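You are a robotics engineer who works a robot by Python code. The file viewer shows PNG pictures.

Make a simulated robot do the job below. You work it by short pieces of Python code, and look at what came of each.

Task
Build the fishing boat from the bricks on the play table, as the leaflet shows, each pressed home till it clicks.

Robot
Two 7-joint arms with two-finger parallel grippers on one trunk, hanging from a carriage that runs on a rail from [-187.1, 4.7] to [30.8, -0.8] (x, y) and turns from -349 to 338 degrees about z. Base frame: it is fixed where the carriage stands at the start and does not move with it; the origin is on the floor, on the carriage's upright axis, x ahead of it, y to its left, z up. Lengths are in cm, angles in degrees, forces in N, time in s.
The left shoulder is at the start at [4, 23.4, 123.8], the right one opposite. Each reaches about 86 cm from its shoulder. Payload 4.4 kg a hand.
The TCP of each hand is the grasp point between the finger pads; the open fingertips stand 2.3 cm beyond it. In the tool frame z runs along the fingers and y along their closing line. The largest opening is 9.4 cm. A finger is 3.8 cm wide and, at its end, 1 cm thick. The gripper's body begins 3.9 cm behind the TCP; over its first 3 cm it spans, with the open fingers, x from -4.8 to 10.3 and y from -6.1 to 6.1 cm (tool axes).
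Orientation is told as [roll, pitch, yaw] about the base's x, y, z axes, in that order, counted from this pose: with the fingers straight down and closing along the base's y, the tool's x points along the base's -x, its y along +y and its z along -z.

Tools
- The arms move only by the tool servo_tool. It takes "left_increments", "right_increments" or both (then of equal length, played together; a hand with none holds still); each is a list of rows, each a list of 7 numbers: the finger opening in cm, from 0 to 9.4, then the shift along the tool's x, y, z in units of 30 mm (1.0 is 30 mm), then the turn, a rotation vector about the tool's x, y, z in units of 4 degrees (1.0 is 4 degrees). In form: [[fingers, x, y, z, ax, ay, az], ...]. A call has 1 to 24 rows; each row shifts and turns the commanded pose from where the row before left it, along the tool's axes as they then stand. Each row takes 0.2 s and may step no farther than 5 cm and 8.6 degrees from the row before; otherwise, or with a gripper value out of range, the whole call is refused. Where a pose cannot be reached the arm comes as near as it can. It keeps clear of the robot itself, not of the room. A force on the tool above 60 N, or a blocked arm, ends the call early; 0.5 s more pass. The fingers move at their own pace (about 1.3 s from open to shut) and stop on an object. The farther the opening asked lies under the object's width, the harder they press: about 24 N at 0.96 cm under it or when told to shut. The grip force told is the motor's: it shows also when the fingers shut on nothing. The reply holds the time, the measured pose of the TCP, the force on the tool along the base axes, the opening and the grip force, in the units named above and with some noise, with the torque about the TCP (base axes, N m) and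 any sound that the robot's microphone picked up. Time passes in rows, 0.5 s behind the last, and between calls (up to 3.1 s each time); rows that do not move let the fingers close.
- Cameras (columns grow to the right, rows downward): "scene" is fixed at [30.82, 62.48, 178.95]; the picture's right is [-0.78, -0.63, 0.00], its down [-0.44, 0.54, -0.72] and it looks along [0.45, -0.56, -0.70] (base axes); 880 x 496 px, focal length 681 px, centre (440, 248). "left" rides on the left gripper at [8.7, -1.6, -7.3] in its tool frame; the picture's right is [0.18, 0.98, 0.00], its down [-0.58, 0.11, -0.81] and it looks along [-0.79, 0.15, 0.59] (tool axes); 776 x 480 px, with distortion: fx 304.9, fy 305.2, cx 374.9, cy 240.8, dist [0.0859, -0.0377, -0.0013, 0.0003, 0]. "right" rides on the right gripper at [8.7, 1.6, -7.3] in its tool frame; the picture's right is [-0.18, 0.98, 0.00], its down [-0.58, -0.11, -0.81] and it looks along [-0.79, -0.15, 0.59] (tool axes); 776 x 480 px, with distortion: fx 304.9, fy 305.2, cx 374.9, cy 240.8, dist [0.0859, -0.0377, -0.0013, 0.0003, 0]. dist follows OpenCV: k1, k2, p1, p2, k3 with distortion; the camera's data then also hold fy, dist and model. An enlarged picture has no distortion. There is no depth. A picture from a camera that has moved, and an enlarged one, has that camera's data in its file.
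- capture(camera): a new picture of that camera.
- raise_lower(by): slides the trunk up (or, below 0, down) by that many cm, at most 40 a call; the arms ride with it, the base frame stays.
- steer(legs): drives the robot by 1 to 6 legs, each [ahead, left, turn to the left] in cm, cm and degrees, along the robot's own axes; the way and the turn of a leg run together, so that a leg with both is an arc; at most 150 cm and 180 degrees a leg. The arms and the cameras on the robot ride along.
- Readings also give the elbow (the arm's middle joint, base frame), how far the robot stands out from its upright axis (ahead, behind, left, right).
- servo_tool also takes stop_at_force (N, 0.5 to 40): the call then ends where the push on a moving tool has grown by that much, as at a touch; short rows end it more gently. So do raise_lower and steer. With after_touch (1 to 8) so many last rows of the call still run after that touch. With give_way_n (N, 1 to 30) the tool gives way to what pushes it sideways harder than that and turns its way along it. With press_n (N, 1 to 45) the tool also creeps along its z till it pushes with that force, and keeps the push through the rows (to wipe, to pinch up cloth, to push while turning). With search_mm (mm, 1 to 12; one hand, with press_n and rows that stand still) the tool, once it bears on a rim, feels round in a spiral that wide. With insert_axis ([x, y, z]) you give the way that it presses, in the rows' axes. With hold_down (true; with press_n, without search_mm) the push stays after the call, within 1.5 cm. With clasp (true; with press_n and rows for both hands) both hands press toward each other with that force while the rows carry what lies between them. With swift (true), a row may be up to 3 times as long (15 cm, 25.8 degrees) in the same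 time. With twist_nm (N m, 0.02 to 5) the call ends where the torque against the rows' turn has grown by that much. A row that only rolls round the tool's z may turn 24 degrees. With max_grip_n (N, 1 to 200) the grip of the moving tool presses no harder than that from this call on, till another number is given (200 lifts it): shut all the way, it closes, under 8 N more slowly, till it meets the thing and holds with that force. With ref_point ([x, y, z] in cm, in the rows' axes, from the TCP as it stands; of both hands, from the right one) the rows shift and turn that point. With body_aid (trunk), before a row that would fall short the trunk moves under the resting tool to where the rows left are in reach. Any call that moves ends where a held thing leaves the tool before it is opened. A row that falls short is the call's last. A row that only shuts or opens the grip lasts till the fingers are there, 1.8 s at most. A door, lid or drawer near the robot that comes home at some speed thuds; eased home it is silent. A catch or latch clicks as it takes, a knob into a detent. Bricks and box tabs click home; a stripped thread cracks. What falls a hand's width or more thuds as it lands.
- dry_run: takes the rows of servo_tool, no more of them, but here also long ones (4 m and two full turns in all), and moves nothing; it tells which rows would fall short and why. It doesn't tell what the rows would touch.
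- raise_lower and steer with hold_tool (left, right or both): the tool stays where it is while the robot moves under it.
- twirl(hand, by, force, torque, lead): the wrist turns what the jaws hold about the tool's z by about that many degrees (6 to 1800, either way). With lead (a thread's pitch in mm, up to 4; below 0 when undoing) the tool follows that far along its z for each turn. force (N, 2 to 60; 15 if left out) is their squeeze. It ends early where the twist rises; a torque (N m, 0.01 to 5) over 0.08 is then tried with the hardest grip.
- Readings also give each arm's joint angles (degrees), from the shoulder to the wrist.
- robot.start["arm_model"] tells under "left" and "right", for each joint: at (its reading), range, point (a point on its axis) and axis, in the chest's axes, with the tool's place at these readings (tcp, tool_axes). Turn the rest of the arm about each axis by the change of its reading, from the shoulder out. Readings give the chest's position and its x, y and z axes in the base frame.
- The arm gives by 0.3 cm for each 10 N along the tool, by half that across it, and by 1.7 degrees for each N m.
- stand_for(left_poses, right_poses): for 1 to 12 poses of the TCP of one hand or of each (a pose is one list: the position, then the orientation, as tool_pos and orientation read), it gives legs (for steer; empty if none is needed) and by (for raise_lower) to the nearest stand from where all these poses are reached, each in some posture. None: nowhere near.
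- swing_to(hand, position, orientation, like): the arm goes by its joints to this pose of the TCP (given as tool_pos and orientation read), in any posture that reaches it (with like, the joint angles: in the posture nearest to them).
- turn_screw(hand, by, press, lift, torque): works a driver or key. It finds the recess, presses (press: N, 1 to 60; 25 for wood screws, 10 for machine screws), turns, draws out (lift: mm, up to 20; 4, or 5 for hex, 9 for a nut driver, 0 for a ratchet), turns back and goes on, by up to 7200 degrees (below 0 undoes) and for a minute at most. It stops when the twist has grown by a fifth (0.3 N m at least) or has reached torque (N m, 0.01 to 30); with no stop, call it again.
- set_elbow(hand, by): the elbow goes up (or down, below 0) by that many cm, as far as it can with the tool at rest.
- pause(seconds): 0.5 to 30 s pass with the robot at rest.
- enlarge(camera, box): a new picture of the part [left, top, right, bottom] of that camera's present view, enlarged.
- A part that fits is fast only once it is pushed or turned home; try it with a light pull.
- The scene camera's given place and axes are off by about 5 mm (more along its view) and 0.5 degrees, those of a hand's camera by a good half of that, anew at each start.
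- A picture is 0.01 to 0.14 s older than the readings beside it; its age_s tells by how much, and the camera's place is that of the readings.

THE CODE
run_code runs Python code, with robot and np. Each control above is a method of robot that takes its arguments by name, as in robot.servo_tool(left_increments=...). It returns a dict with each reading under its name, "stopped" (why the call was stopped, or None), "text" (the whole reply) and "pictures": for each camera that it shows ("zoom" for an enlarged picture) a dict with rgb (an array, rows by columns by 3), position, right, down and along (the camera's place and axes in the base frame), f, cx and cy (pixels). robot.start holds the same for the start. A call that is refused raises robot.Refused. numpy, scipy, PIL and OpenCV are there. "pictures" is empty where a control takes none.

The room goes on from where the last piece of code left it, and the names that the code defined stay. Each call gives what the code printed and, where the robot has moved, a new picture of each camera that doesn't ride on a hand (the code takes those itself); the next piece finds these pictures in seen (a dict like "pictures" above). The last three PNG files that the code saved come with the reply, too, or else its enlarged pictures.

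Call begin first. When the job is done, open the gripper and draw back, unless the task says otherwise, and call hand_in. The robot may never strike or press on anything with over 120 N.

Request:
begin()

```text
The code runs in /workdir/runs/start0.
time: 0.0
left_tool_pos: [43.73, 10.09, 105.02]
left_orientation: [0.1, 0.0, 0.0]
left_ft_force: [-0.2, 0.1, 0.4]
left_torque: [0.0, 0.02, 0.02]
left_gripper_width: 9.39
left_gripper_force: 0.1
left_joint angles: [60.4, 27.9, -58.7, 117.1, 72.5, -115.2, 78.1]
left_elbow: [34.85, 38.77, 108.12]
right_tool_pos: [45.18, -31.93, 108.09]
right_orientation: [-0.1, 0.0, -0.1]
right_ft_force: [0.2, 0.1, -0.5]
right_torque: [0.04, 0.02, -0.01]
right_gripper_width: 9.4
right_gripper_force: 0.1
right_joint angles: [51.2, 54.4, -38.6, 116.9, 77.6, -115.2, 49.8]
right_elbow: [23.67, -52.61, 110.94]
trunk travel left (down, up): [-37.5, 39.5]
robot x, y, heading: [-0.09, 0.25, 0.1]
stands out: [50.8, 9.4, 46.3, 61.2]
chest position: [0.03, -0.06, 123.8]
chest axes: [[1.0, 0.0, 0.0], [0.0, 1.0, 0.0], [0.0, 0.0, 1.0]]
at 0 s; pictures: scene
```

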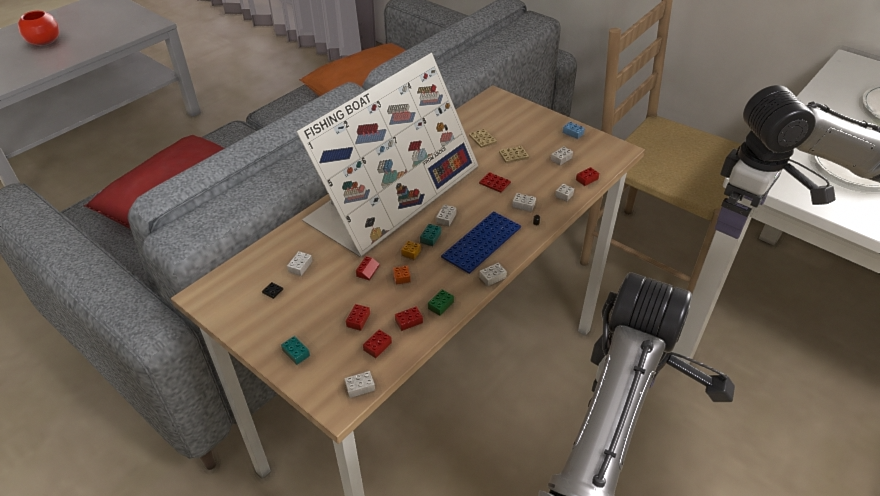

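```python
from PIL import Image
import cv2
def save(p,name):
    Image.fromarray(p['rgb'] if isinstance(p,dict) else p).save(name)
print(robot.start.keys())
r=robot.enlarge(camera='scene',box=[290,45,490,260]); save(r['pictures']['zoom'],'a.png'); print(r['text'])
print({k:v for k,v in r['pictures']['zoom'].items() if k!='rgb'}, r['pictures']['zoom']['rgb'].shape)
r=robot.capture(camera='left'); save(r['pictures']['left'],'b.png')
print({k:v for k,v in r['pictures']['left'].items() if k!='rgb'})
r=robot.capture(camera='right'); save(r['pictures']['right'],'c.png')
print(robot.start['arm_model'])
```

```text
dict_keys(['stopped', 'text', 'time', 'left_tool_pos', 'left_orientation', 'left_ft_force', 'left_torque', 'left_gripper_width', 'left_gripper_force', 'left_joint angles', 'left_elbow', 'right_tool_pos', 'right_orientation', 'right_ft_force', 'right_torque', 'right_gripper_width', 'right_gripper_force', 'right_joint angles', 'right_elbow', 'trunk travel left (down, up)', 'robot x, y, heading', 'stands out', 'chest position', 'chest axes', 'pictures', 'arm_model'])
2.31 times; it has an f, cx and cy of its own
{'position': array([ 30.82,  62.48, 178.95]), 'right': array([-0.7798, -0.626 ,  0.    ]), 'down': array([-0.4369,  0.5443, -0.7161]), 'along': array([ 0.4483, -0.5585, -0.698 ]), 'f': 1571.9, 'cx': 555.3, 'cy': 468.3, 'age_s': 0.095} (496, 880, 3)
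{'position': array([ 34.99,   8.38, 112.33]), 'right': array([-0.1832,  0.9831,  0.0016]), 'down': array([0.5817, 0.107 , 0.8064]), 'along': array([ 0.7925,  0.1487, -0.5914]), 'f': 304.9, 'cx': 374.9, 'cy': 240.8, 'fy': 305.2, 'dist': array([ 0.0859, -0.0377, -0.0013,  0.0003,  0.    ]), 'model': 'radial', 'age_s': 0.022}
{'left': {'at': [60.41, 27.87, -58.73, 117.14, 72.48, -115.16, 78.11], 'range': [[-66.0, 170.0], [-23.0, 147.0], [-147.0, 147.0], [2.0, 144.0], [-164.0, 164.0], [-115.0, 115.0], [-172.0, 172.0]], 'point': [[4.0, 16.14, 0.0], [4.0, 23.44, 0.0], [12.64, 28.69, -4.9], [34.68, 38.58, -15.55], [39.62, 29.58, -11.97], [43.75, 9.97, -2.56], [43.75, 9.98, -8.06]], 'axis': [[0.0, -1.0, 0.0], [0.4937, 0.0, 0.8696], [-0.7687, -0.4675, 0.4365], [-0.211, -0.4588, -0.8631], [-0.1867, 0.8857, -0.4252], [-0.9785, -0.2062, 0.0001], [0.0001, -0.0001, 1.0]], 'slides': [False, False, False, False, False, False, False], 'tcp': [43.75, 9.98, -18.76], 'tool_axes': [[-1.0, -0.0001, 0.0001], [-0.0001, 1.0, 0.0001], [-0.0001, 0.0001, -1.0]]}, 'right': {'at': [51.18, 54.4, -38.58, 116.92, 77.6, -115.17, 49.78], 'range': [[-66.0, 170.0], [-23.0, 147.0], [-147.0, 147.0], [2.0, 144.0], [-164.0, 164.0], [-115.0, 115.0], [-172.0, 172.0]], 'point': [[4.0, -16.14, 0.0], [4.0, -23.43, 0.0], [9.1, -32.57, -4.1], [23.75, -52.75, -12.75], [32.35, -47.3, -8.93], [45.28, -31.99, 0.47], [45.28, -31.99, -5.03]], 'axis': [[0.0, -1.0, 0.0], [-0.6268, 0.0, -0.7792], [0.4535, -0.8131, -0.3649], [-0.1044, -0.4551, 0.8843], [0.5839, 0.6918, 0.4249], [0.7639, -0.6453, 0.0009], [0.0004, -0.0009, -1.0]], 'slides': [False, False, False, False, False, False, False], 'tcp': [45.28, -32.0, -15.73], 'tool_axes': [[-1.0, -0.0005, -0.0004], [-0.0005, 1.0, -0.0009], [0.0004, -0.0009, -1.0]]}}
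at 0 s; pictures: a.png, b.png, c.png
```

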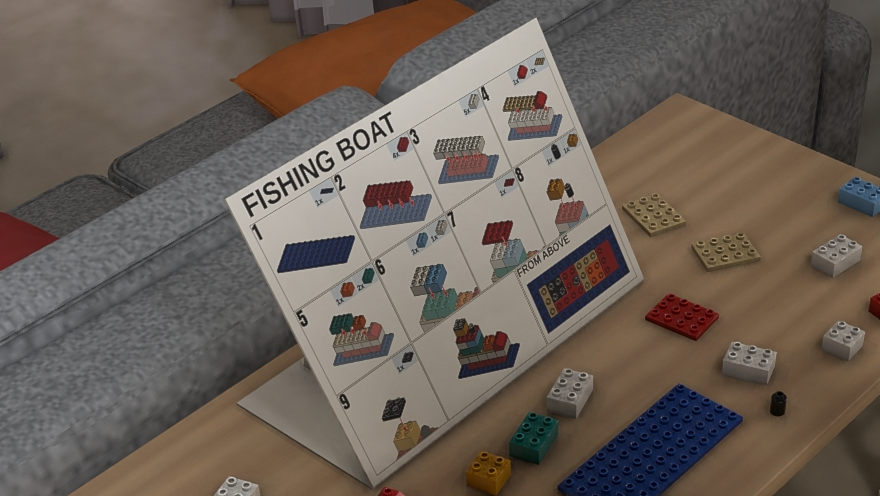

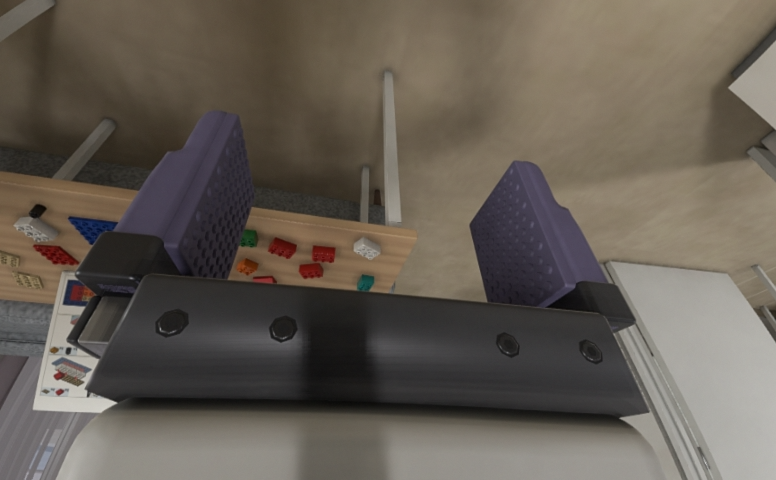

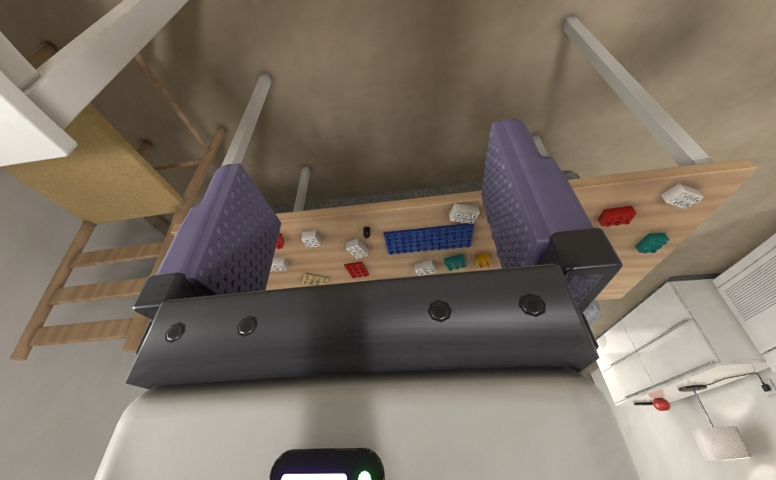

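```python
def zoom(cam,box,name=None):
    r=robot.enlarge(camera=cam,box=box); p=r['pictures']['zoom']
    if name: save(p,name)
    return p
z=zoom('scene',[295,100,420,183],'a.png'); print(z['f'])
z=zoom('scene',[360,55,490,138],'b.png')
z=zoom('scene',[315,165,445,248],'c.png')
```

```text
4071.8
at 0 s; pictures: a.png, b.png, c.png
```

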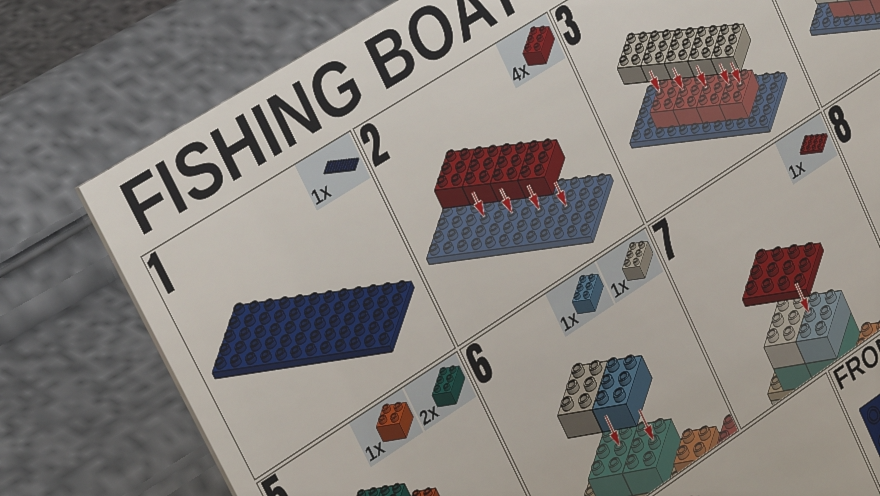

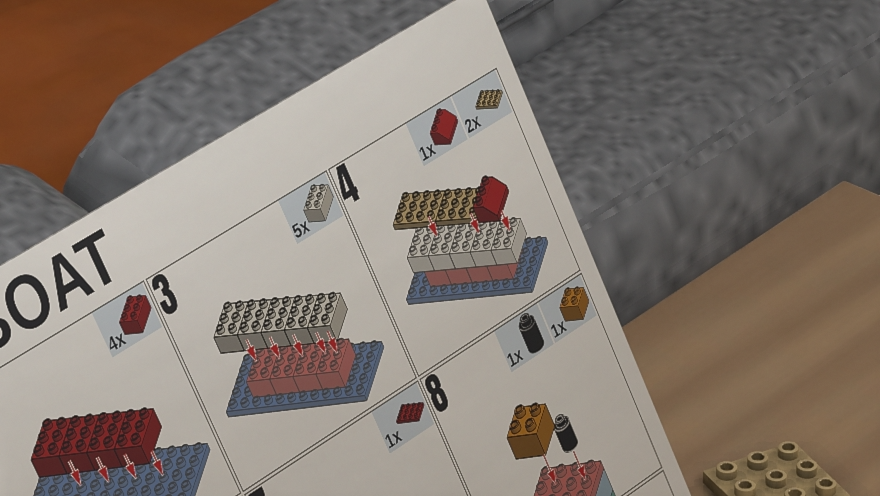

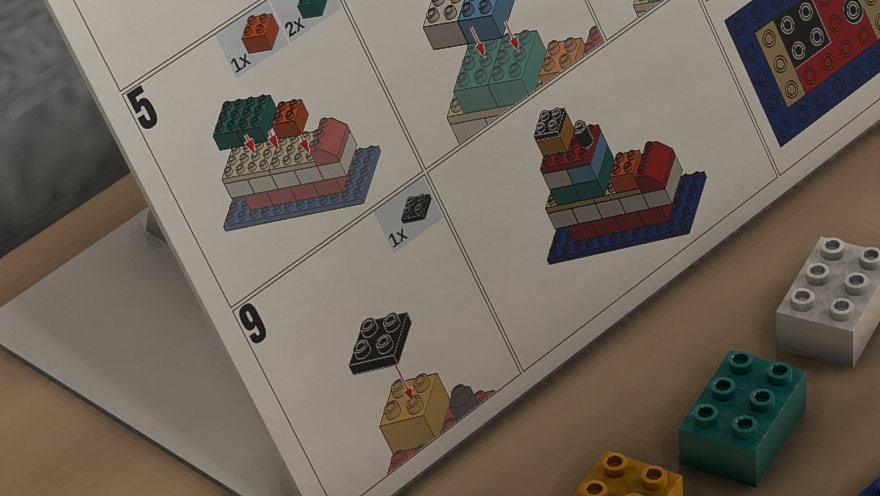

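```python
S=robot.start['pictures']['scene']
def mosaic(x0,y0,x1,y1,k=6):
    W=int((x1-x0)*k);H=int((y1-y0)*k)
    out=np.zeros((H,W,3),np.uint8)
    for yy in range(y0,y1,76):
        for xx in range(x0,x1,140):
            z=zoom('scene',[xx-3,yy-3,xx+143,yy+79])
            # map mosaic px -> scene px -> zoom px
            s=z['f']/S['f']
            X,Y=np.meshgrid(np.arange(W),np.arange(H))
            u=x0+(X+0.5)/k; v=y0+(Y+0.5)/k
            m=(u>=xx)&(u<xx+140)&(v>=yy)&(v<yy+76)
            mu=((u-S['cx'])*s+z['cx']-0.5).astype(np.float32); mv=((v-S['cy'])*s+z['cy']-0.5).astype(np.float32)
            w=cv2.remap(z['rgb'],mu,mv,cv2.INTER_CUBIC)
            out[m]=w[m]
    return out
M=mosaic(290,45,490,260)
src=(np.array([[297,131],[432,52],[478,168],[361,256]],float)-[290,45])*6
src=np.float32([[(226-555.3)/1571.9*681+440,(198-468.3)/1571.9*681+248],[(536-555.3)/1571.9*681+440,(18-468.3)/1571.9*681+248],[(643-555.3)/1571.9*681+440,(279-468.3)/1571.9*681+248],[(372-555.3)/1571.9*681+440,(487-468.3)/1571.9*681+248]])
src=np.float32((src-[290,45])*6)
Hh=cv2.getPerspectiveTransform(src,np.float32([[0,0],[2000,0],[2000,1500],[0,1500]]))
L=cv2.warpPerspective(M,Hh,(2000,1500),flags=cv2.INTER_CUBIC)
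L=np.clip(L.astype(float)*1.4,0,255).astype(np.uint8)
save(L[150:1050,:1050],'a.png');save(L[150:1050,950:],'b.png');save(L[950:,:],'c.png')
```

```text
at 0 s; pictures: a.png, b.png, c.png
```

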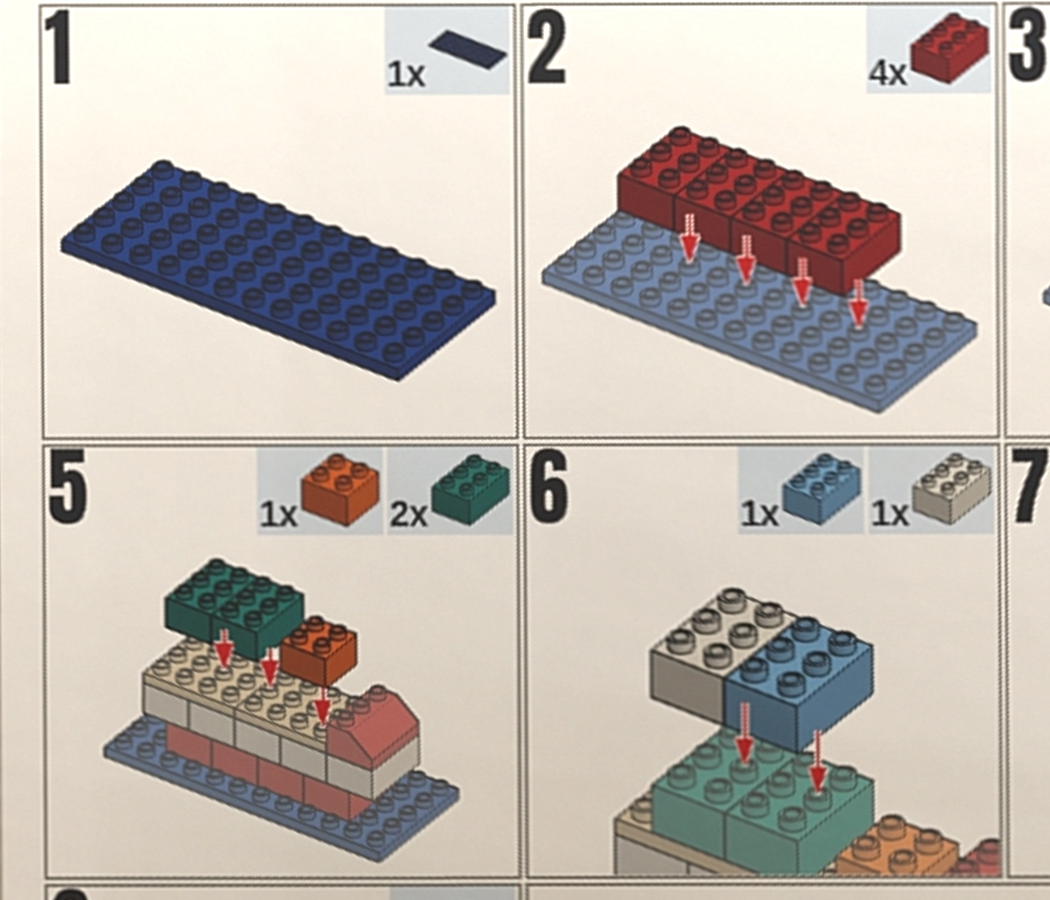

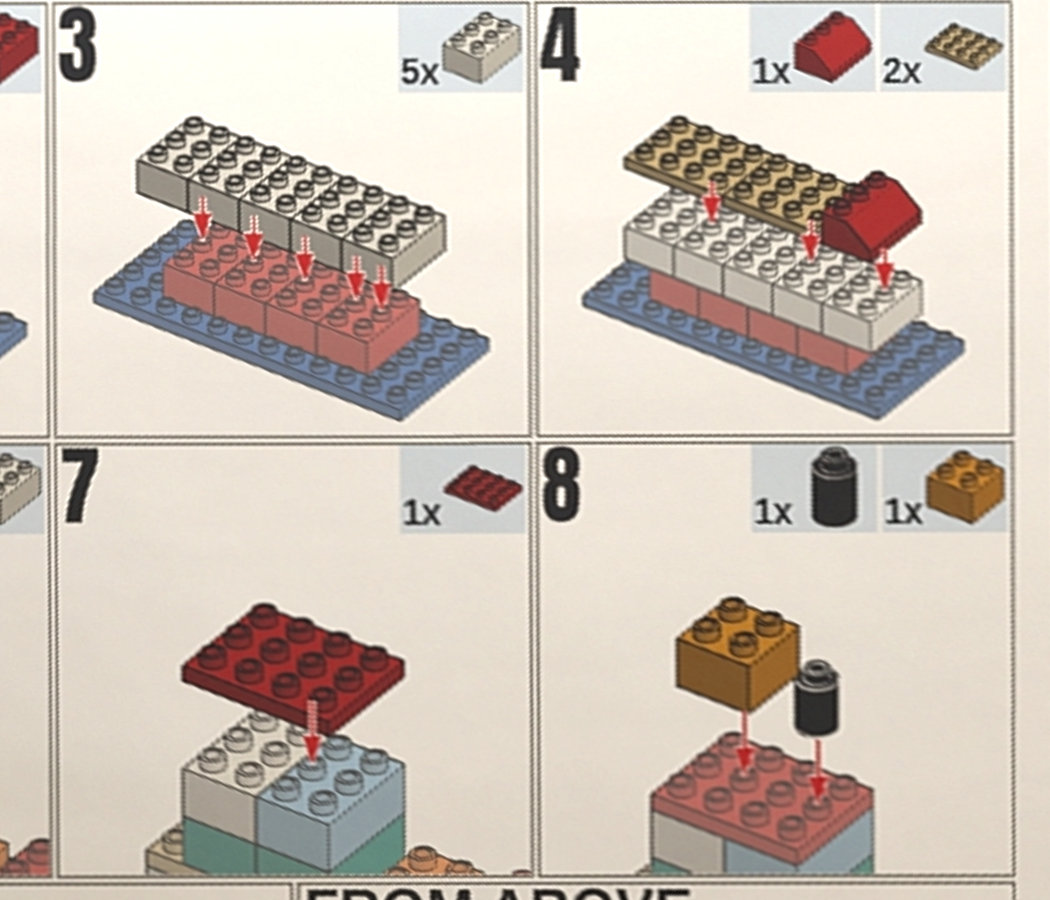

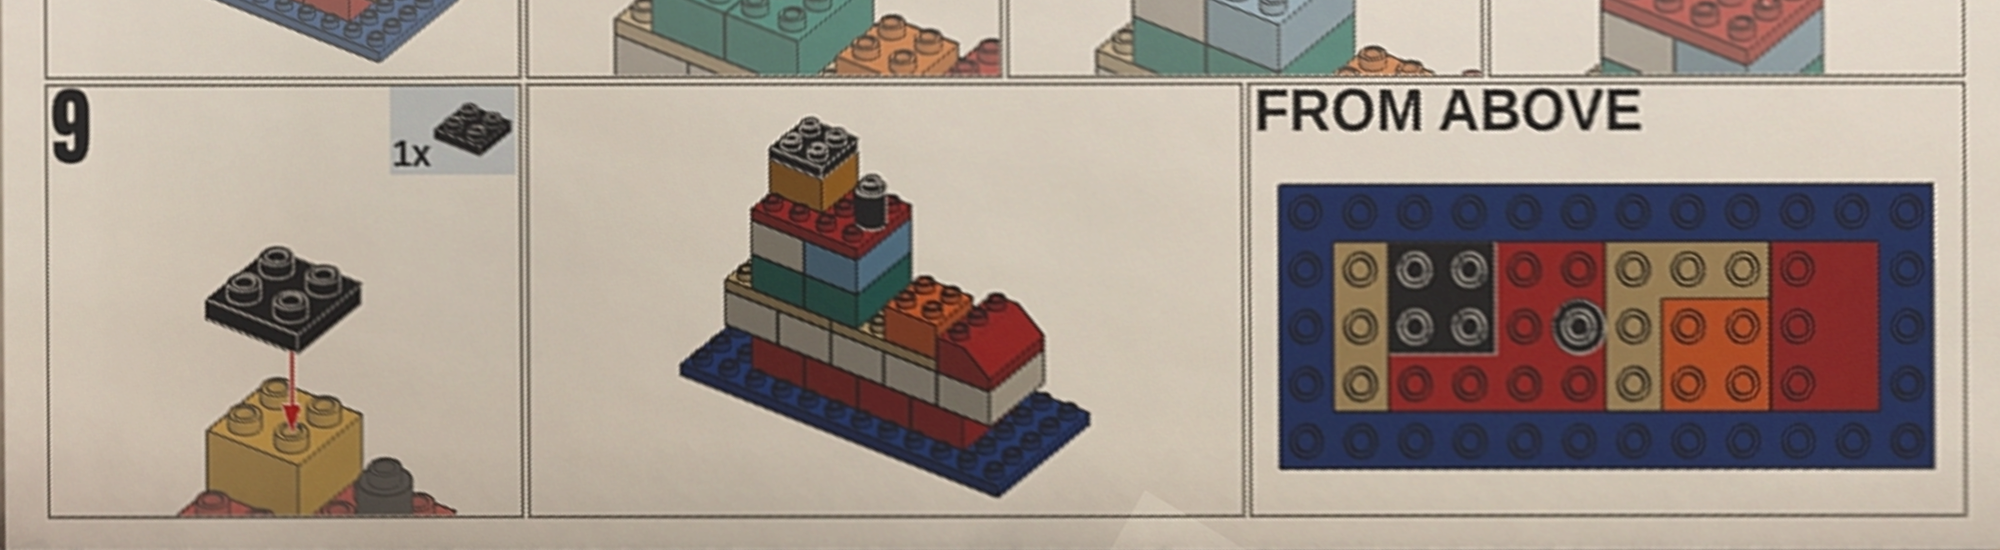

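```python
z1=zoom('scene',[250,240,460,410],'a.png')
z2=zoom('scene',[380,185,560,320],'b.png')
z3=zoom('scene',[455,105,625,230],'c.png')
for z in (z1,z2,z3): print(z['f'],z['cx'],z['cy'])
```

```text
1988.0 688.0 23.3
2503.4 329.8 231.5
2703.7 43.2 567.4
at 0 s; pictures: a.png, b.png, c.png
```

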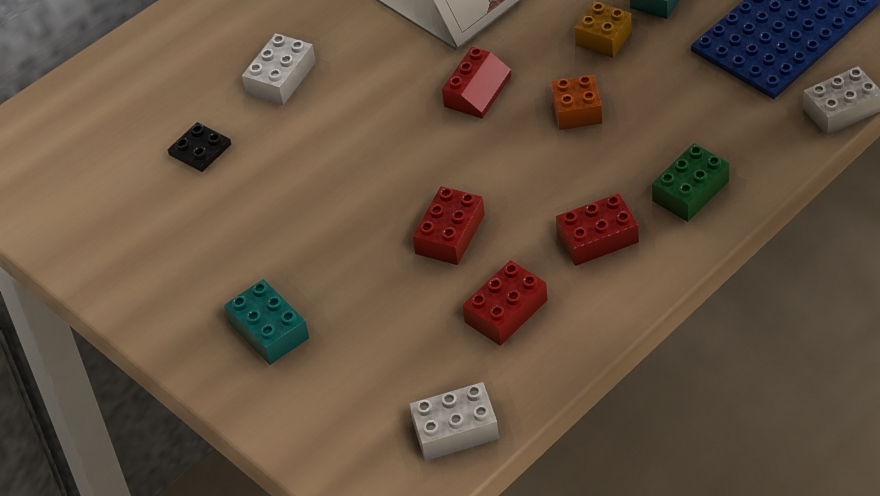

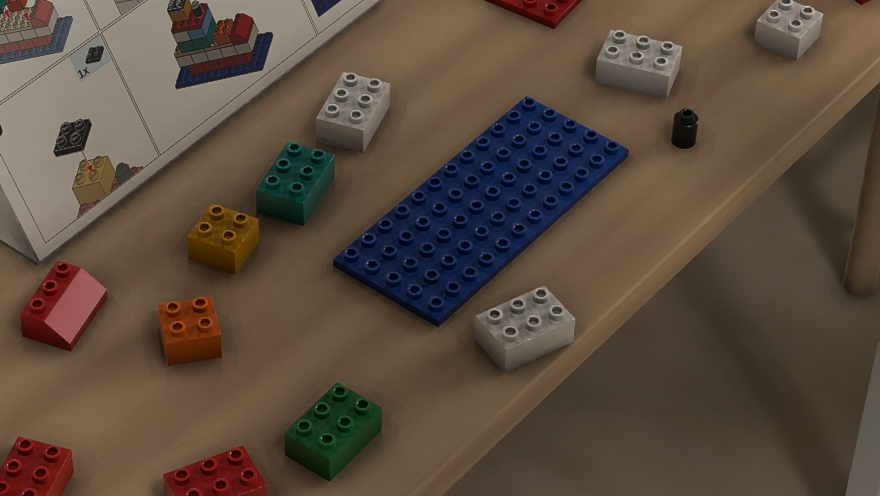

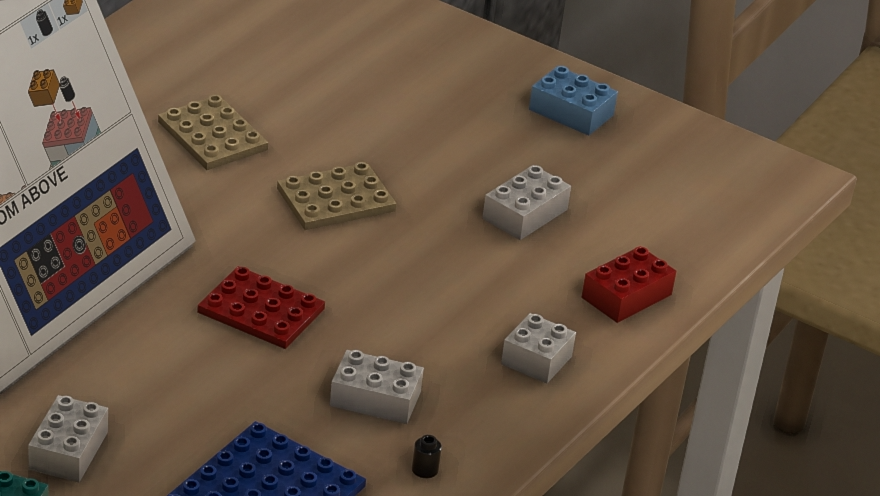

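```python
from scipy.spatial.transform import Rotation as Rot
np.set_printoptions(precision=3,suppress=True,linewidth=150)
def ray(p,u,v):
    if 'dist' in p and p['dist'] is not None:
        K=np.array([[p['f'],0,p['cx']],[0,p.get('fy',p['f']),p['cy']],[0,0,1]])
        x,y=cv2.undistortPoints(np.array([[[u,v]]],float),K,np.array(p['dist']))[0,0]
    else:
        x=(u-p['cx'])/p['f'];y=(v-p['cy'])/p['f']
    d=np.array(p['along'])+x*np.array(p['right'])+y*np.array(p['down'])
    return np.array(p['position'],float),d/np.linalg.norm(d)
def onz(p,u,v,z):
    o,d=ray(p,u,v); return o+d*(z-o[2])/d[2]
def tri(rs):
    A=np.zeros((3,3));b=np.zeros(3)
    for o,d in rs:
        P=np.eye(3)-np.outer(d,d);A+=P;b+=P@o
    x=np.linalg.solve(A,b)
    return x,[np.linalg.norm(np.cross(x-o,d)) for o,d in rs]
def proj(p,X):
    X=np.atleast_2d(X)-np.array(p['position'])
    c=np.stack([X@p['right'],X@p['down'],X@p['along']],1)
    x=c[:,0]/c[:,2];y=c[:,1]/c[:,2]
    if 'dist' in p and p['dist'] is not None:
        k1,k2,p1,p2,k3=p['dist'];r2=x*x+y*y;f=1+k1*r2+k2*r2*r2+k3*r2**3
        x,y=x*f+2*p1*x*y+p2*(r2+2*x*x),y*f+p1*(r2+2*y*y)+2*p2*x*y
    return np.stack([x*p['f']+p['cx'],y*p.get('fy',p['f'])+p['cy']],1)
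zr=zoom('right',[340,180,500,280],'a.png')
pr=robot.capture(camera='right')['pictures']['right']
for a,b in [((526,98),(387,253)),((628,150),(384,232)),((439,320),(473,224)),((334,260),(472,246))]:
    print(tri([ray(z2,*a),ray(pr,*b)]))
print(zr['f'],zr['cx'],zr['cy'],zr['along'],zr.keys())
```

```text
(array([ 95.974, -38.508,  74.64 ]), [np.float64(0.28734024068846253), np.float64(0.28734024068846276)])
(array([ 87.912, -38.014,  74.837]), [np.float64(0.058487594578859305), np.float64(0.058487594578827955)])
(array([ 88.548, -19.415,  74.701]), [np.float64(0.25035264002579893), np.float64(0.25035264002580065)])
(array([ 96.101, -19.184,  75.051]), [np.float64(0.24783788609232346), np.float64(0.24783788609231255)])
1472.9 173.9 291.9 [ 0.792 -0.15  -0.592] dict_keys(['position', 'right', 'down', 'along', 'f', 'cx', 'cy', 'age_s', 'rgb'])
at 0 s; pictures: a.png
```

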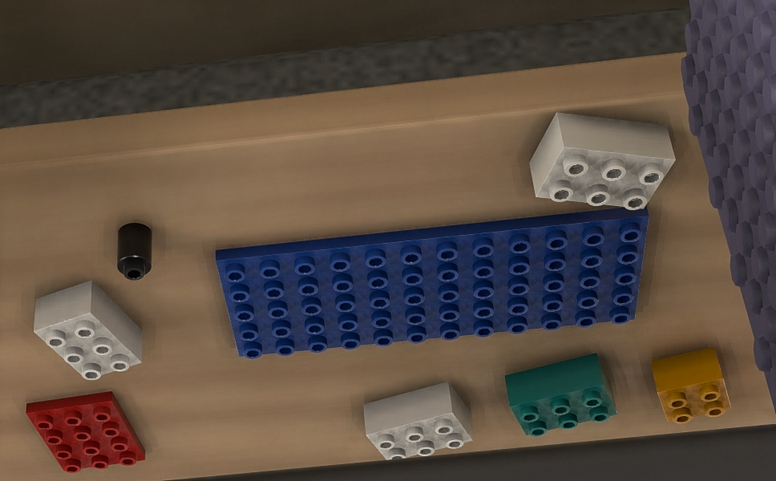

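```python
ZT=74.1
items={'W1':(z1,278,57,1.92),'Kp':(z1,199,142,.64),'SL':(z1,477,75,1.5),'OR':(z1,576,92,1.92),'MU':(z1,604,19,1.92),'R1':(z1,449,213,1.92),'R2':(z1,598,218,1.92),'R3':(z1,505,292,1.92),'GR':(z1,691,170,1.92),'T1':(z1,266,310,1.92),'W2':(z1,454,410,1.92),
'W3':(z2,526,314,1.92),'T2':(z2,296,171,1.92),'W4':(z2,353,99,1.92),'W5':(z2,639,50,1.92),'CY':(z2,685,115,1.92),'W22':(z2,789,18,1.92),
'TP1':(z3,213,127,.64),'TP2':(z3,337,191,.64),'RP':(z3,262,302,.64),'LB':(z3,575,88,1.92),'W6':(z3,527,190,1.92),'R4':(z3,629,271,1.92)}
rough={}
for k,(p,u,v,h) in items.items():
    rough[k]=onz(p,u,v,ZT+h); print(k,rough[k])
for uv in [(173,299),(339,437),(644,150),(495,87),(361,256),(478,168),(305,218)]:
    print(uv,onz(S,*uv,ZT))
print(tri([ray(S,297,131),ray(robot.capture(camera='left')['pictures']['left'],110,412)]))
print(tri([ray(S,432,52),ray(robot.capture(camera='left')['pictures']['left'],33,410)]))
print(robot.stand_for(left_poses=[[92,-20,78,0,0,0],[92,-38,78,0,0,0],[92,15,76,0,0,0],[115,5,76,0,0,0]],right_poses=[[92,-20,78,0,0,0],[92,-38,78,0,0,0],[92,-70,76,0,0,0],[110,-60,76,0,0,0]])['text'])
```

```text
W1 [118.035   1.579  76.02 ]
Kp [117.201  10.144  74.74 ]
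SL [105.771  -6.442  75.6  ]
OR [98.771 -9.357 76.02 ]
MU [102.085 -16.327  76.02 ]
R1 [98.026  4.549 76.02 ]
R2 [89.889 -1.418 76.02 ]
R3 [90.526  7.141 76.02 ]
GR [87.695 -8.706 76.02 ]
T1 [101.578  17.89   76.02 ]
W2 [86.767 15.896 76.02 ]
W3 [ 83.995 -21.625  76.02 ]
T2 [101.798 -22.684  76.02 ]
W4 [103.203 -30.004  76.02 ]
W5 [ 91.943 -45.102  76.02 ]
CY [ 86.257 -41.685  76.02 ]
W22 [ 86.173 -53.834  76.02 ]
TP1 [115.157 -60.573  74.74 ]
TP2 [104.737 -59.843  74.74 ]
RP [101.889 -47.521  74.74 ]
LB [ 97.944 -77.783  76.02 ]
W6 [ 94.458 -66.     76.02 ]
R4 [ 85.191 -62.765  76.02 ]
(173, 299) [131.423  24.47   74.1  ]
(339, 437) [82.589 25.675 74.1  ]
(644, 150) [ 79.751 -82.756  74.1  ]
(495, 87) [127.696 -83.777  74.1  ]
(361, 256) [110.018  -8.696  74.1  ]
(478, 168) [108.717 -49.78   74.1  ]
(305, 218) [128.678  -9.642  74.1  ]
(array([128.717, -25.015,  97.176]), [np.float64(11.563682870255255), np.float64(11.56368287025526)])
(array([122.838, -49.174, 101.305]), [np.float64(0.019503803481626555), np.float64(0.019503803481626128)])
legs: None
by: None
at 0 s; pictures: scene
```

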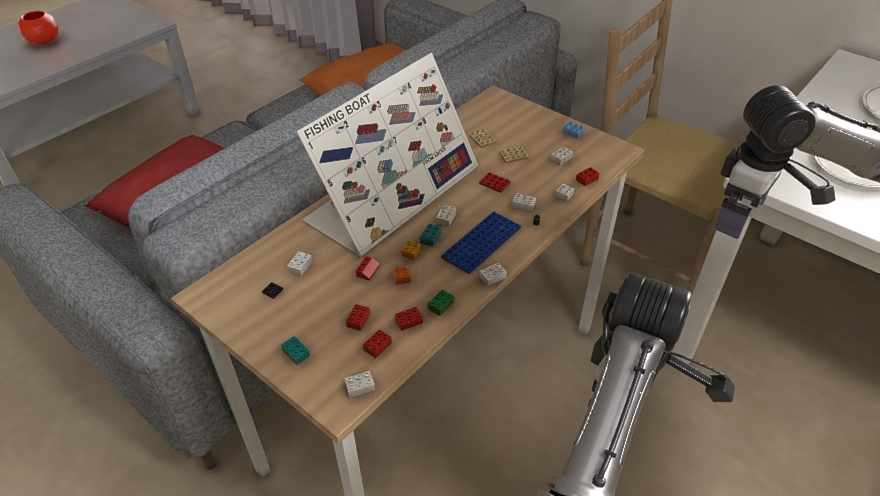

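```python
import time
for uv,z in [((845,49),75),((762,205),75),((880,245),75),((650,117),46),((735,147),46),((700,218),46),((610,32),95),((668,5),95)]:
    print(uv,onz(S,*uv,z))
pl=robot.capture(camera='left')['pictures']['left']
for uv,z in [((607,262),0),((607,262),45),((607,262),75),((727,270),75),((727,270),45),((730,80),75)]:
    print('L',uv,onz(pl,*uv,z))
for uv,z in [((76,146),75),((0,165),75),((0,50),75)]:
    print('R',uv,onz(pr,*uv,z))
AM=robot.start['arm_model']
R0=np.diag([-1.,1,-1])
def rpy2R(o): return Rot.from_euler('xyz',o,degrees=True).as_matrix()@R0
def R2rpy(R): return Rot.from_matrix(R@R0).as_euler('xyz',degrees=True)
def fk(hand,q,full=False):
    m=AM[hand]; R=np.eye(3); t=np.zeros(3); pts=[];axs=[]
    for i in range(7):
        a=np.array(m['axis'][i]);a=a/np.linalg.norm(a);p=np.array(m['point'][i])
        pts.append(R@p+t);axs.append(R@a)
        Ri=Rot.from_rotvec(a*np.radians(q[i]-m['at'][i])).as_matrix()
        t=t+R@(p-Ri@p);R=R@Ri
    P=R@np.array(m['tcp'])+t; RR=R@np.array(m['tool_axes']).T
    return (P,RR,np.array(pts),np.array(axs)) if full else (P,RR)
print(fk('left',AM['left']['at']))
print(fk('left',[0,0,0,2,0,0,0],True)[2])
print(fk('right',[0,0,0,2,0,0,0],True))
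save(pl,'a.png')
```

```text
(845, 49) [  54.722 -169.193   75.   ]
(762, 205) [ 47.917 -79.027  75.   ]
(880, 245) [ 22.844 -81.904  75.   ]
(650, 117) [ 100.096 -140.641   46.   ]
(735, 147) [  70.234 -141.979   46.   ]
(700, 218) [  64.73  -101.361   46.   ]
(610, 32) [100.733 -95.656  95.   ]
(668, 5) [  95.909 -119.99    95.   ]
L (607, 262) [181.234 192.575  -0.   ]
L (607, 262) [122.648 118.786  45.   ]
L (607, 262) [83.591 69.593 75.   ]
L (727, 270) [81.742 98.314 75.   ]
L (727, 270) [119.314 170.588  45.   ]
L (730, 80) [46.134 53.021 75.   ]
R (76, 146) [ 58.344 -80.884  75.   ]
R (0, 165) [ 59.183 -96.596  75.   ]
R (0, 50) [ 44.873 -77.37   75.   ]
(array([ 43.75,   9.98, -18.76]), array([[-1., -0., -0.],
       [-0.,  1.,  0.],
       [ 0.,  0., -1.]]))
[[  4.     16.14    0.   ]
 [  4.     23.44    0.   ]
 [  4.006  23.438 -11.235]
 [  7.135  23.436 -37.449]
 [  4.379  23.44  -47.967]
 [  5.147  23.44  -70.093]
 [  5.329  23.443 -75.59 ]]
(array([  5.697, -23.436, -86.279]), array([[-0.999,  0.   ,  0.035],
       [ 0.   ,  1.   ,  0.   ],
       [-0.035,  0.   , -0.999]]), array([[  4.   , -16.14 ,   0.   ],
       [  4.   , -23.43 ,   0.   ],
       [  4.003, -23.43 , -11.241],
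       [  7.127, -23.436, -37.45 ],
       [  4.364, -23.436, -47.968],
       [  5.132, -23.441, -70.089],
       [  5.327, -23.436, -75.586]]), array([[ 0.   , -1.   ,  0.   ],
       [-1.   ,  0.   , -0.   ],
       [ 0.   , -0.   , -1.   ],
       [-0.   , -1.   ,  0.   ],
       [ 0.035,  0.   , -0.999],
       [-0.   , -1.   , -0.   ],
       [ 0.035,  0.   , -0.999]]))
at 0 s; pictures: a.png
```

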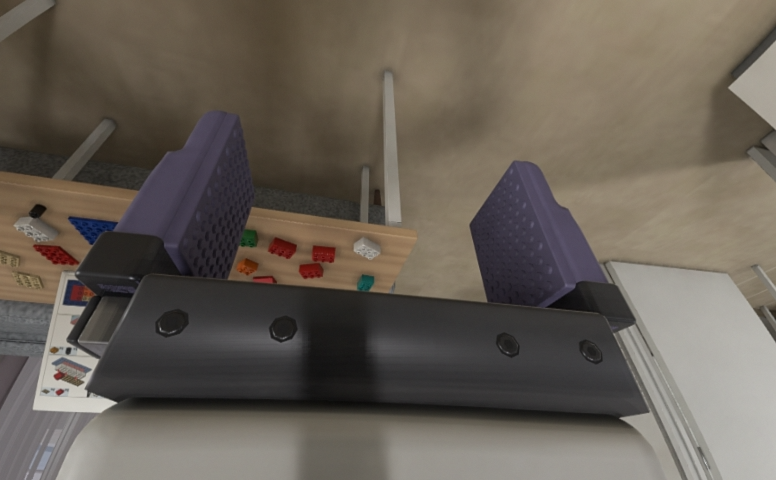

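```python
r=robot.steer(legs=[[30.8,-0.8,0],[0,0,30]]); print(r['text'])
save(robot.capture(camera='left')['pictures']['left'],'a.png')
save(robot.capture(camera='right')['pictures']['right'],'b.png')
```

```text
time: 3.7
left_tool_pos: [63.45, 29.66, 105.04]
left_orientation: [0.1, 0.0, 29.9]
left_ft_force: [-0.7, 0.1, -0.5]
left_torque: [0.02, -0.01, -0.02]
left_gripper_width: 9.39
left_gripper_force: 0.0
left_joint angles: [60.4, 27.9, -58.7, 117.2, 72.5, -115.1, 78.1]
left_elbow: [41.28, 50.0, 108.22]
right_tool_pos: [85.8, -5.94, 108.18]
right_orientation: [-0.2, 0.0, 29.9]
right_ft_force: [0.1, -0.5, 0.4]
right_torque: [-0.01, 0.0, -0.02]
right_gripper_width: 9.4
right_gripper_force: 0.1
right_joint angles: [51.2, 54.4, -38.6, 116.9, 77.6, -115.2, 49.8]
right_elbow: [77.42, -34.5, 111.06]
trunk travel left (down, up): [-37.5, 39.5]
robot x, y, heading: [30.33, -0.66, 29.7]
stands out: [50.8, 9.4, 46.2, 61.2]
chest position: [30.54, -0.81, 123.76]
chest axes: [[0.8667, 0.4988, 0.0], [-0.4988, 0.8667, -0.0002], [-0.0001, 0.0002, 1.0]]
at 4 s; pictures: scene, a.png, b.png
```

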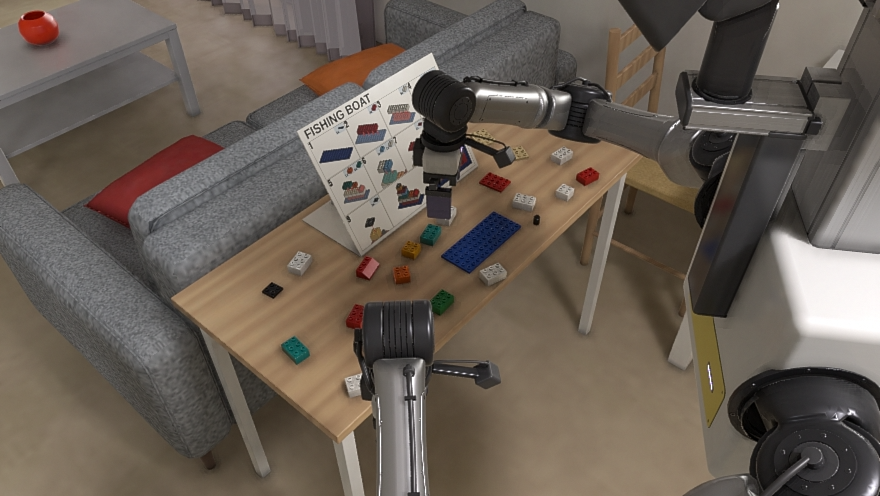

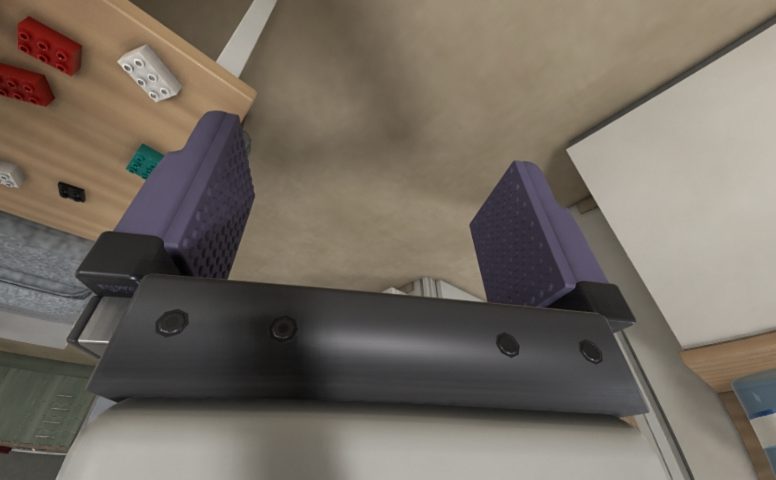

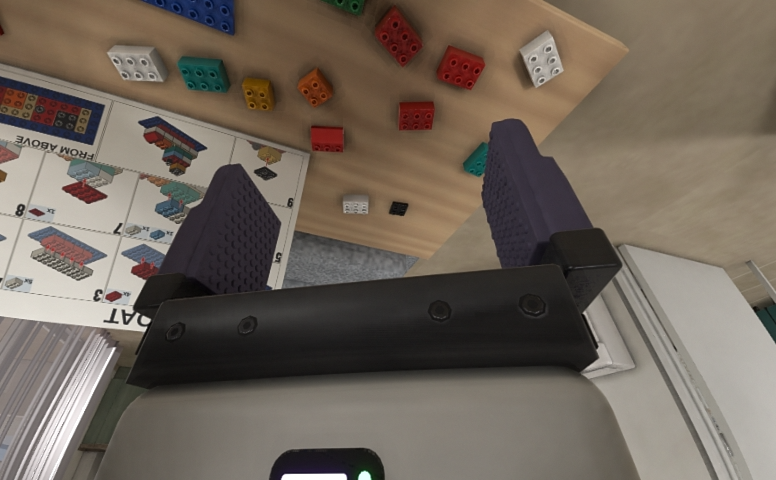

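```python
pl2=robot.capture(camera='left')['pictures']['left']; pr2=robot.capture(camera='right')['pictures']['right']
print(tri([ray(pl,607,262),ray(pl2,567,150),ray(pr2,620,245)]))
c=tri([ray(pl,607,262),ray(pl2,567,150),ray(pr2,620,245)])[0]
print(onz(pl2,776,17,c[2]),onz(pl2,683,348,c[2]))
ST={'last':r}
def upd(r):
    ST['last']=r; return r
def pose(r,h='right'):
    return np.array(r[h+'_tool_pos'],float),rpy2R(r[h+'_orientation'])
def rows_between(P0,Ra,P1,Rb,g,step=3.0,astep=6.0,nmin=1):
    rv=Rot.from_matrix(Ra.T@Rb).as_rotvec()
    n=int(max(nmin,np.ceil(np.linalg.norm(P1-P0)/step),np.ceil(np.degrees(np.linalg.norm(rv))/astep)))
    rows=[];R=Ra.copy();dR=Rot.from_rotvec(rv/n).as_matrix()
    for i in range(n):
        d=R.T@((P1-P0)/n)
        rows.append([float(g)]+list(map(float,d/3.0))+list(map(float,np.degrees(rv/n)/4)))
        R=R@dR
    return rows
r=robot.capture(camera='right'); print(r.keys()); print(r['text'])
P,R=pose(ST['last'])
for yaw in (90,-90):
  for tgt in ([92,-29,90],[92,-29,77]):
    print(yaw,tgt,robot.dry_run(right_increments=rows_between(P,R,np.array(tgt,float),rpy2R([0,0,yaw]),9.4,5,8))['text'])
```

```text
(array([68.371, 28.863, 99.78 ]), [np.float64(14.152580808606107), np.float64(12.267613276004045), np.float64(25.191833321681514)])
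[50.655 37.211 99.78 ] [62.073 78.394 99.78 ]
dict_keys(['stopped', 'text', 'taken', 'pictures'])
taken
90 [92, -29, 90] every row is in reach
90 [92, -29, 77] every row is in reach
-90 [92, -29, 90] every row is in reach
-90 [92, -29, 77] every row is in reach
at 4 s; pictures: scene
```

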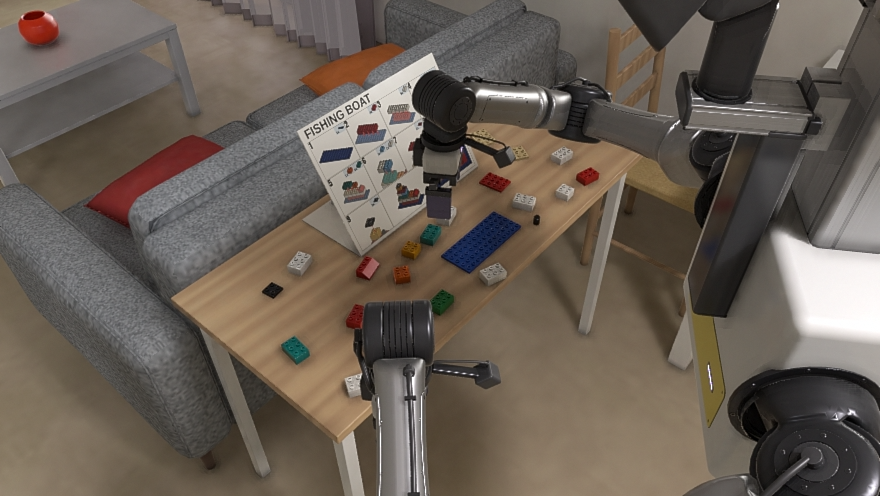

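```python
print(tri([ray(pl,607,262),ray(pr2,620,245)]))
c,e=tri([ray(pl,730,85),ray(pl2,567,150)]);print(c,e)
print(onz(pl2,776,17,c[2]),onz(pl2,683,348,c[2]), onz(pl,776,25,c[2]),onz(pl,776,130,c[2]))
```

```text
(array([179.827, 190.537,   0.37 ]), [np.float64(0.7494915532271424), np.float64(0.7494915532271657)])
[ 67.771 135.995   7.168] [np.float64(0.06018159524759459), np.float64(0.060181595247583694)]
[  6.338 134.698   7.168] [101.883 479.303   7.168] [ 48.598 131.975   7.168] [ 78.279 172.505   7.168]
at 4 s; pictures: none, as the robot has not moved
```

```python
r=upd(robot.raise_lower(by=-10))
G={'right':9.4,'left':9.4}
def servo(rows,h='right',**kw):
    r=upd(robot.servo_tool(**{h+'_increments':rows},**kw))
    if r['stopped']: print('STOPPED:',r['stopped'])
    return r
def goto(P1,R1,h='right',g=None,step=3.0,astep=6.0,nmin=1,check=True,**kw):
    if g is None: g=G[h]
    G[h]=g
    if np.ndim(R1)==0: R1=rpy2R([0,0,R1])
    P0,Ra=pose(ST['last'],h)
    rows=rows_between(P0,Ra,np.array(P1,float),R1,g,step,astep,nmin)
    for i in range(0,len(rows),24):
        if check:
            t=robot.dry_run(**{h+'_increments':rows[i:i+24]})['text']
            if 'every row is in reach' not in t: raise RuntimeError(t)
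        r=servo(rows[i:i+24],h,**kw)
        if r['stopped']: break
    return r
def show(r=None,h='right'):
    r=r or ST['last']
    print('t',r['time'],'pos',r[h+'_tool_pos'],'ori',r[h+'_orientation'],'F',r[h+'_ft_force'],'T',r[h+'_torque'],'w',r[h+'_gripper_width'],r[h+'_gripper_force'],'q',r[h+'_joint angles'],'chest',r['chest position'])
r=goto([92,-29,88],90); print(r['text'])
for i in range(4): show(upd(robot.pause(seconds=0.5)))
p=robot.capture(camera='right')['pictures']['right'];save(p,'a.png');print({k:v for k,v in p.items() if k!='rgb'})
```

```text
time: 8.1
left_tool_pos: [63.53, 29.77, 95.0]
left_orientation: [0.0, 0.0, 30.0]
left_ft_force: [-0.5, 0.3, -0.1]
left_torque: [0.0, 0.0, 0.03]
left_gripper_width: 9.39
left_gripper_force: 0.1
left_joint angles: [60.5, 27.7, -58.4, 117.2, 72.7, -115.5, 78.2]
left_elbow: [41.23, 50.18, 97.92]
right_tool_pos: [91.82, -29.16, 87.87]
right_orientation: [0.1, 0.0, 90.2]
right_ft_force: [-0.5, -0.2, 0.3]
right_torque: [0.02, 0.01, -0.01]
right_gripper_width: 9.4
right_gripper_force: 0.0
right_joint angles: [34.8, 88.0, -48.8, 103.9, 85.0, -77.0, -44.5]
right_elbow: [67.66, -49.45, 111.41]
right joints allow a turn about the tool's z of: [210.0, -120.0]
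trunk travel left (down, up): [-27.5, 49.5]
robot x, y, heading: [30.33, -0.67, 29.7]
stands out: [48.5, 9.4, 46.2, 67.0]
chest position: [30.68, -0.78, 113.53]
chest axes: [[0.8665, 0.4992, 0.0], [-0.4992, 0.8665, 0.0], [0.0, 0.0, 1.0]]
t 8.6 pos [91.82, -29.19, 87.88] ori [0.1, 0.1, 90.1] F [0.2, -0.1, -0.6] T [0.0, -0.01, -0.03] w 9.4 0.1 q [34.8, 88.0, -48.8, 103.9, 84.9, -77.0, -44.4] chest [30.69, -0.77, 113.53]
t 9.1 pos [91.82, -29.19, 87.88] ori [0.1, 0.1, 90.1] F [-0.1, -0.1, 0.0] T [0.01, 0.01, -0.03] w 9.4 0.1 q [34.8, 88.0, -48.8, 103.9, 84.9, -77.0, -44.4] chest [30.69, -0.78, 113.53]
t 9.6 pos [91.82, -29.18, 87.87] ori [0.1, 0.1, 90.1] F [0.6, -0.3, 0.5] T [-0.03, 0.02, 0.02] w 9.4 0.1 q [34.8, 88.0, -48.8, 103.9, 84.9, -77.0, -44.4] chest [30.69, -0.78, 113.53]
t 10.1 pos [91.82, -29.18, 87.87] ori [0.1, 0.1, 90.1] F [-0.4, -0.1, 0.6] T [0.02, 0.01, -0.02] w 9.4 0.1 q [34.8, 88.0, -48.8, 103.9, 84.9, -77.0, -44.4] chest [30.69, -0.78, 113.53]
{'position': array([ 90.26, -37.6 ,  95.25]), 'right': array([-0.983,  0.182,  0.   ]), 'down': array([0.109, 0.583, 0.805]), 'along': array([ 0.147,  0.791, -0.593]), 'f': 304.9, 'cx': 374.9, 'cy': 240.8, 'fy': 305.2, 'dist': array([ 0.086, -0.038, -0.001,  0.   ,  0.   ]), 'model': 'radial', 'age_s': 0.022}
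at 10 s; pictures: scene, a.png
```

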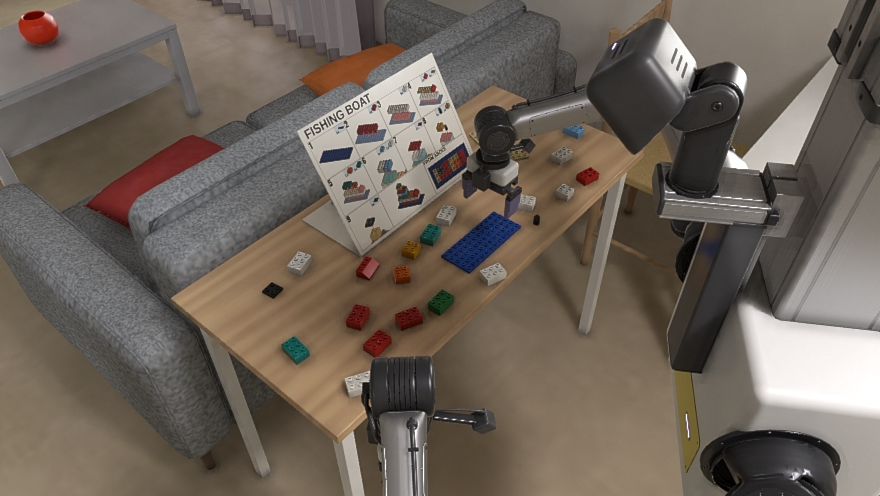

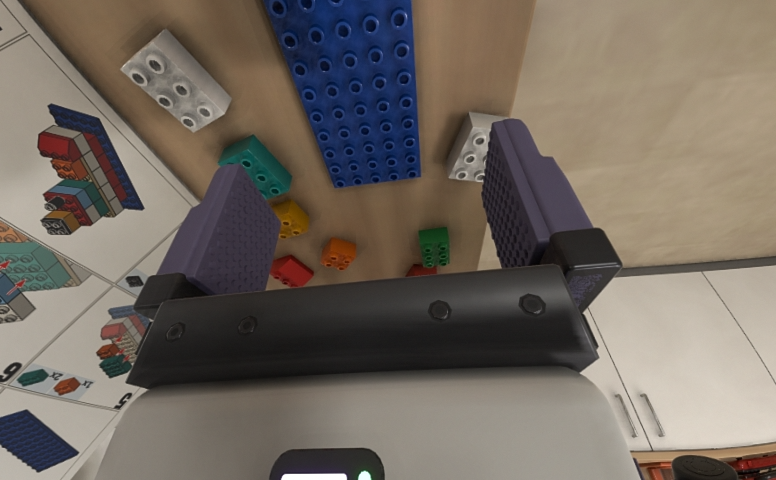

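```python
z=zoom('right',[250,0,450,125],'a.png');print({k:v for k,v in z.items() if k!='rgb'})
z=zoom('right',[110,20,250,140],'b.png');print({k:v for k,v in z.items() if k!='rgb'})
def rect(p,c,zh,size=(12,12),ppc=60,yaw=0):
    # top view: image right = -y', up = +x' (frame turned by yaw)
    W=int(size[0]*ppc);H=int(size[1]*ppc)
    U,V=np.meshgrid((np.arange(W)-(W-1)/2)/ppc,(np.arange(H)-(H-1)/2)/ppc)
    a=np.radians(yaw);ex=np.array([np.cos(a),np.sin(a),0]);ey=np.array([-np.sin(a),np.cos(a),0])
    X=np.array([c[0],c[1],zh])-U.reshape(-1,1)*ey-V.reshape(-1,1)*ex
    uv=proj(p,X).astype(np.float32).reshape(H,W,2)
    return cv2.remap(p['rgb'],uv[...,0],uv[...,1],cv2.INTER_CUBIC)
z=zoom('right',[250,0,450,200])
save(rect(z,[92,-27],75.1,(18,10),60),'c.png')
print(z['position'].tolist(),z['right'].tolist())
```

```text
{'position': array([ 90.26, -37.6 ,  95.25]), 'right': array([-0.983,  0.182,  0.   ]), 'down': array([0.109, 0.583, 0.805]), 'along': array([ 0.147,  0.791, -0.593]), 'f': 1207.3, 'cx': 483.6, 'cy': 921.9, 'age_s': 0.022}
{'position': array([ 90.26, -37.6 ,  95.25]), 'right': array([-0.983,  0.182,  0.   ]), 'down': array([0.109, 0.583, 0.805]), 'along': array([ 0.147,  0.791, -0.593]), 'f': 1268.7, 'cx': 1165.4, 'cy': 880.7, 'age_s': 0.022}
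[90.26, -37.6, 95.25] [-0.9832, 0.1824, 0.0004]
at 10 s; pictures: a.png, b.png, c.png
```

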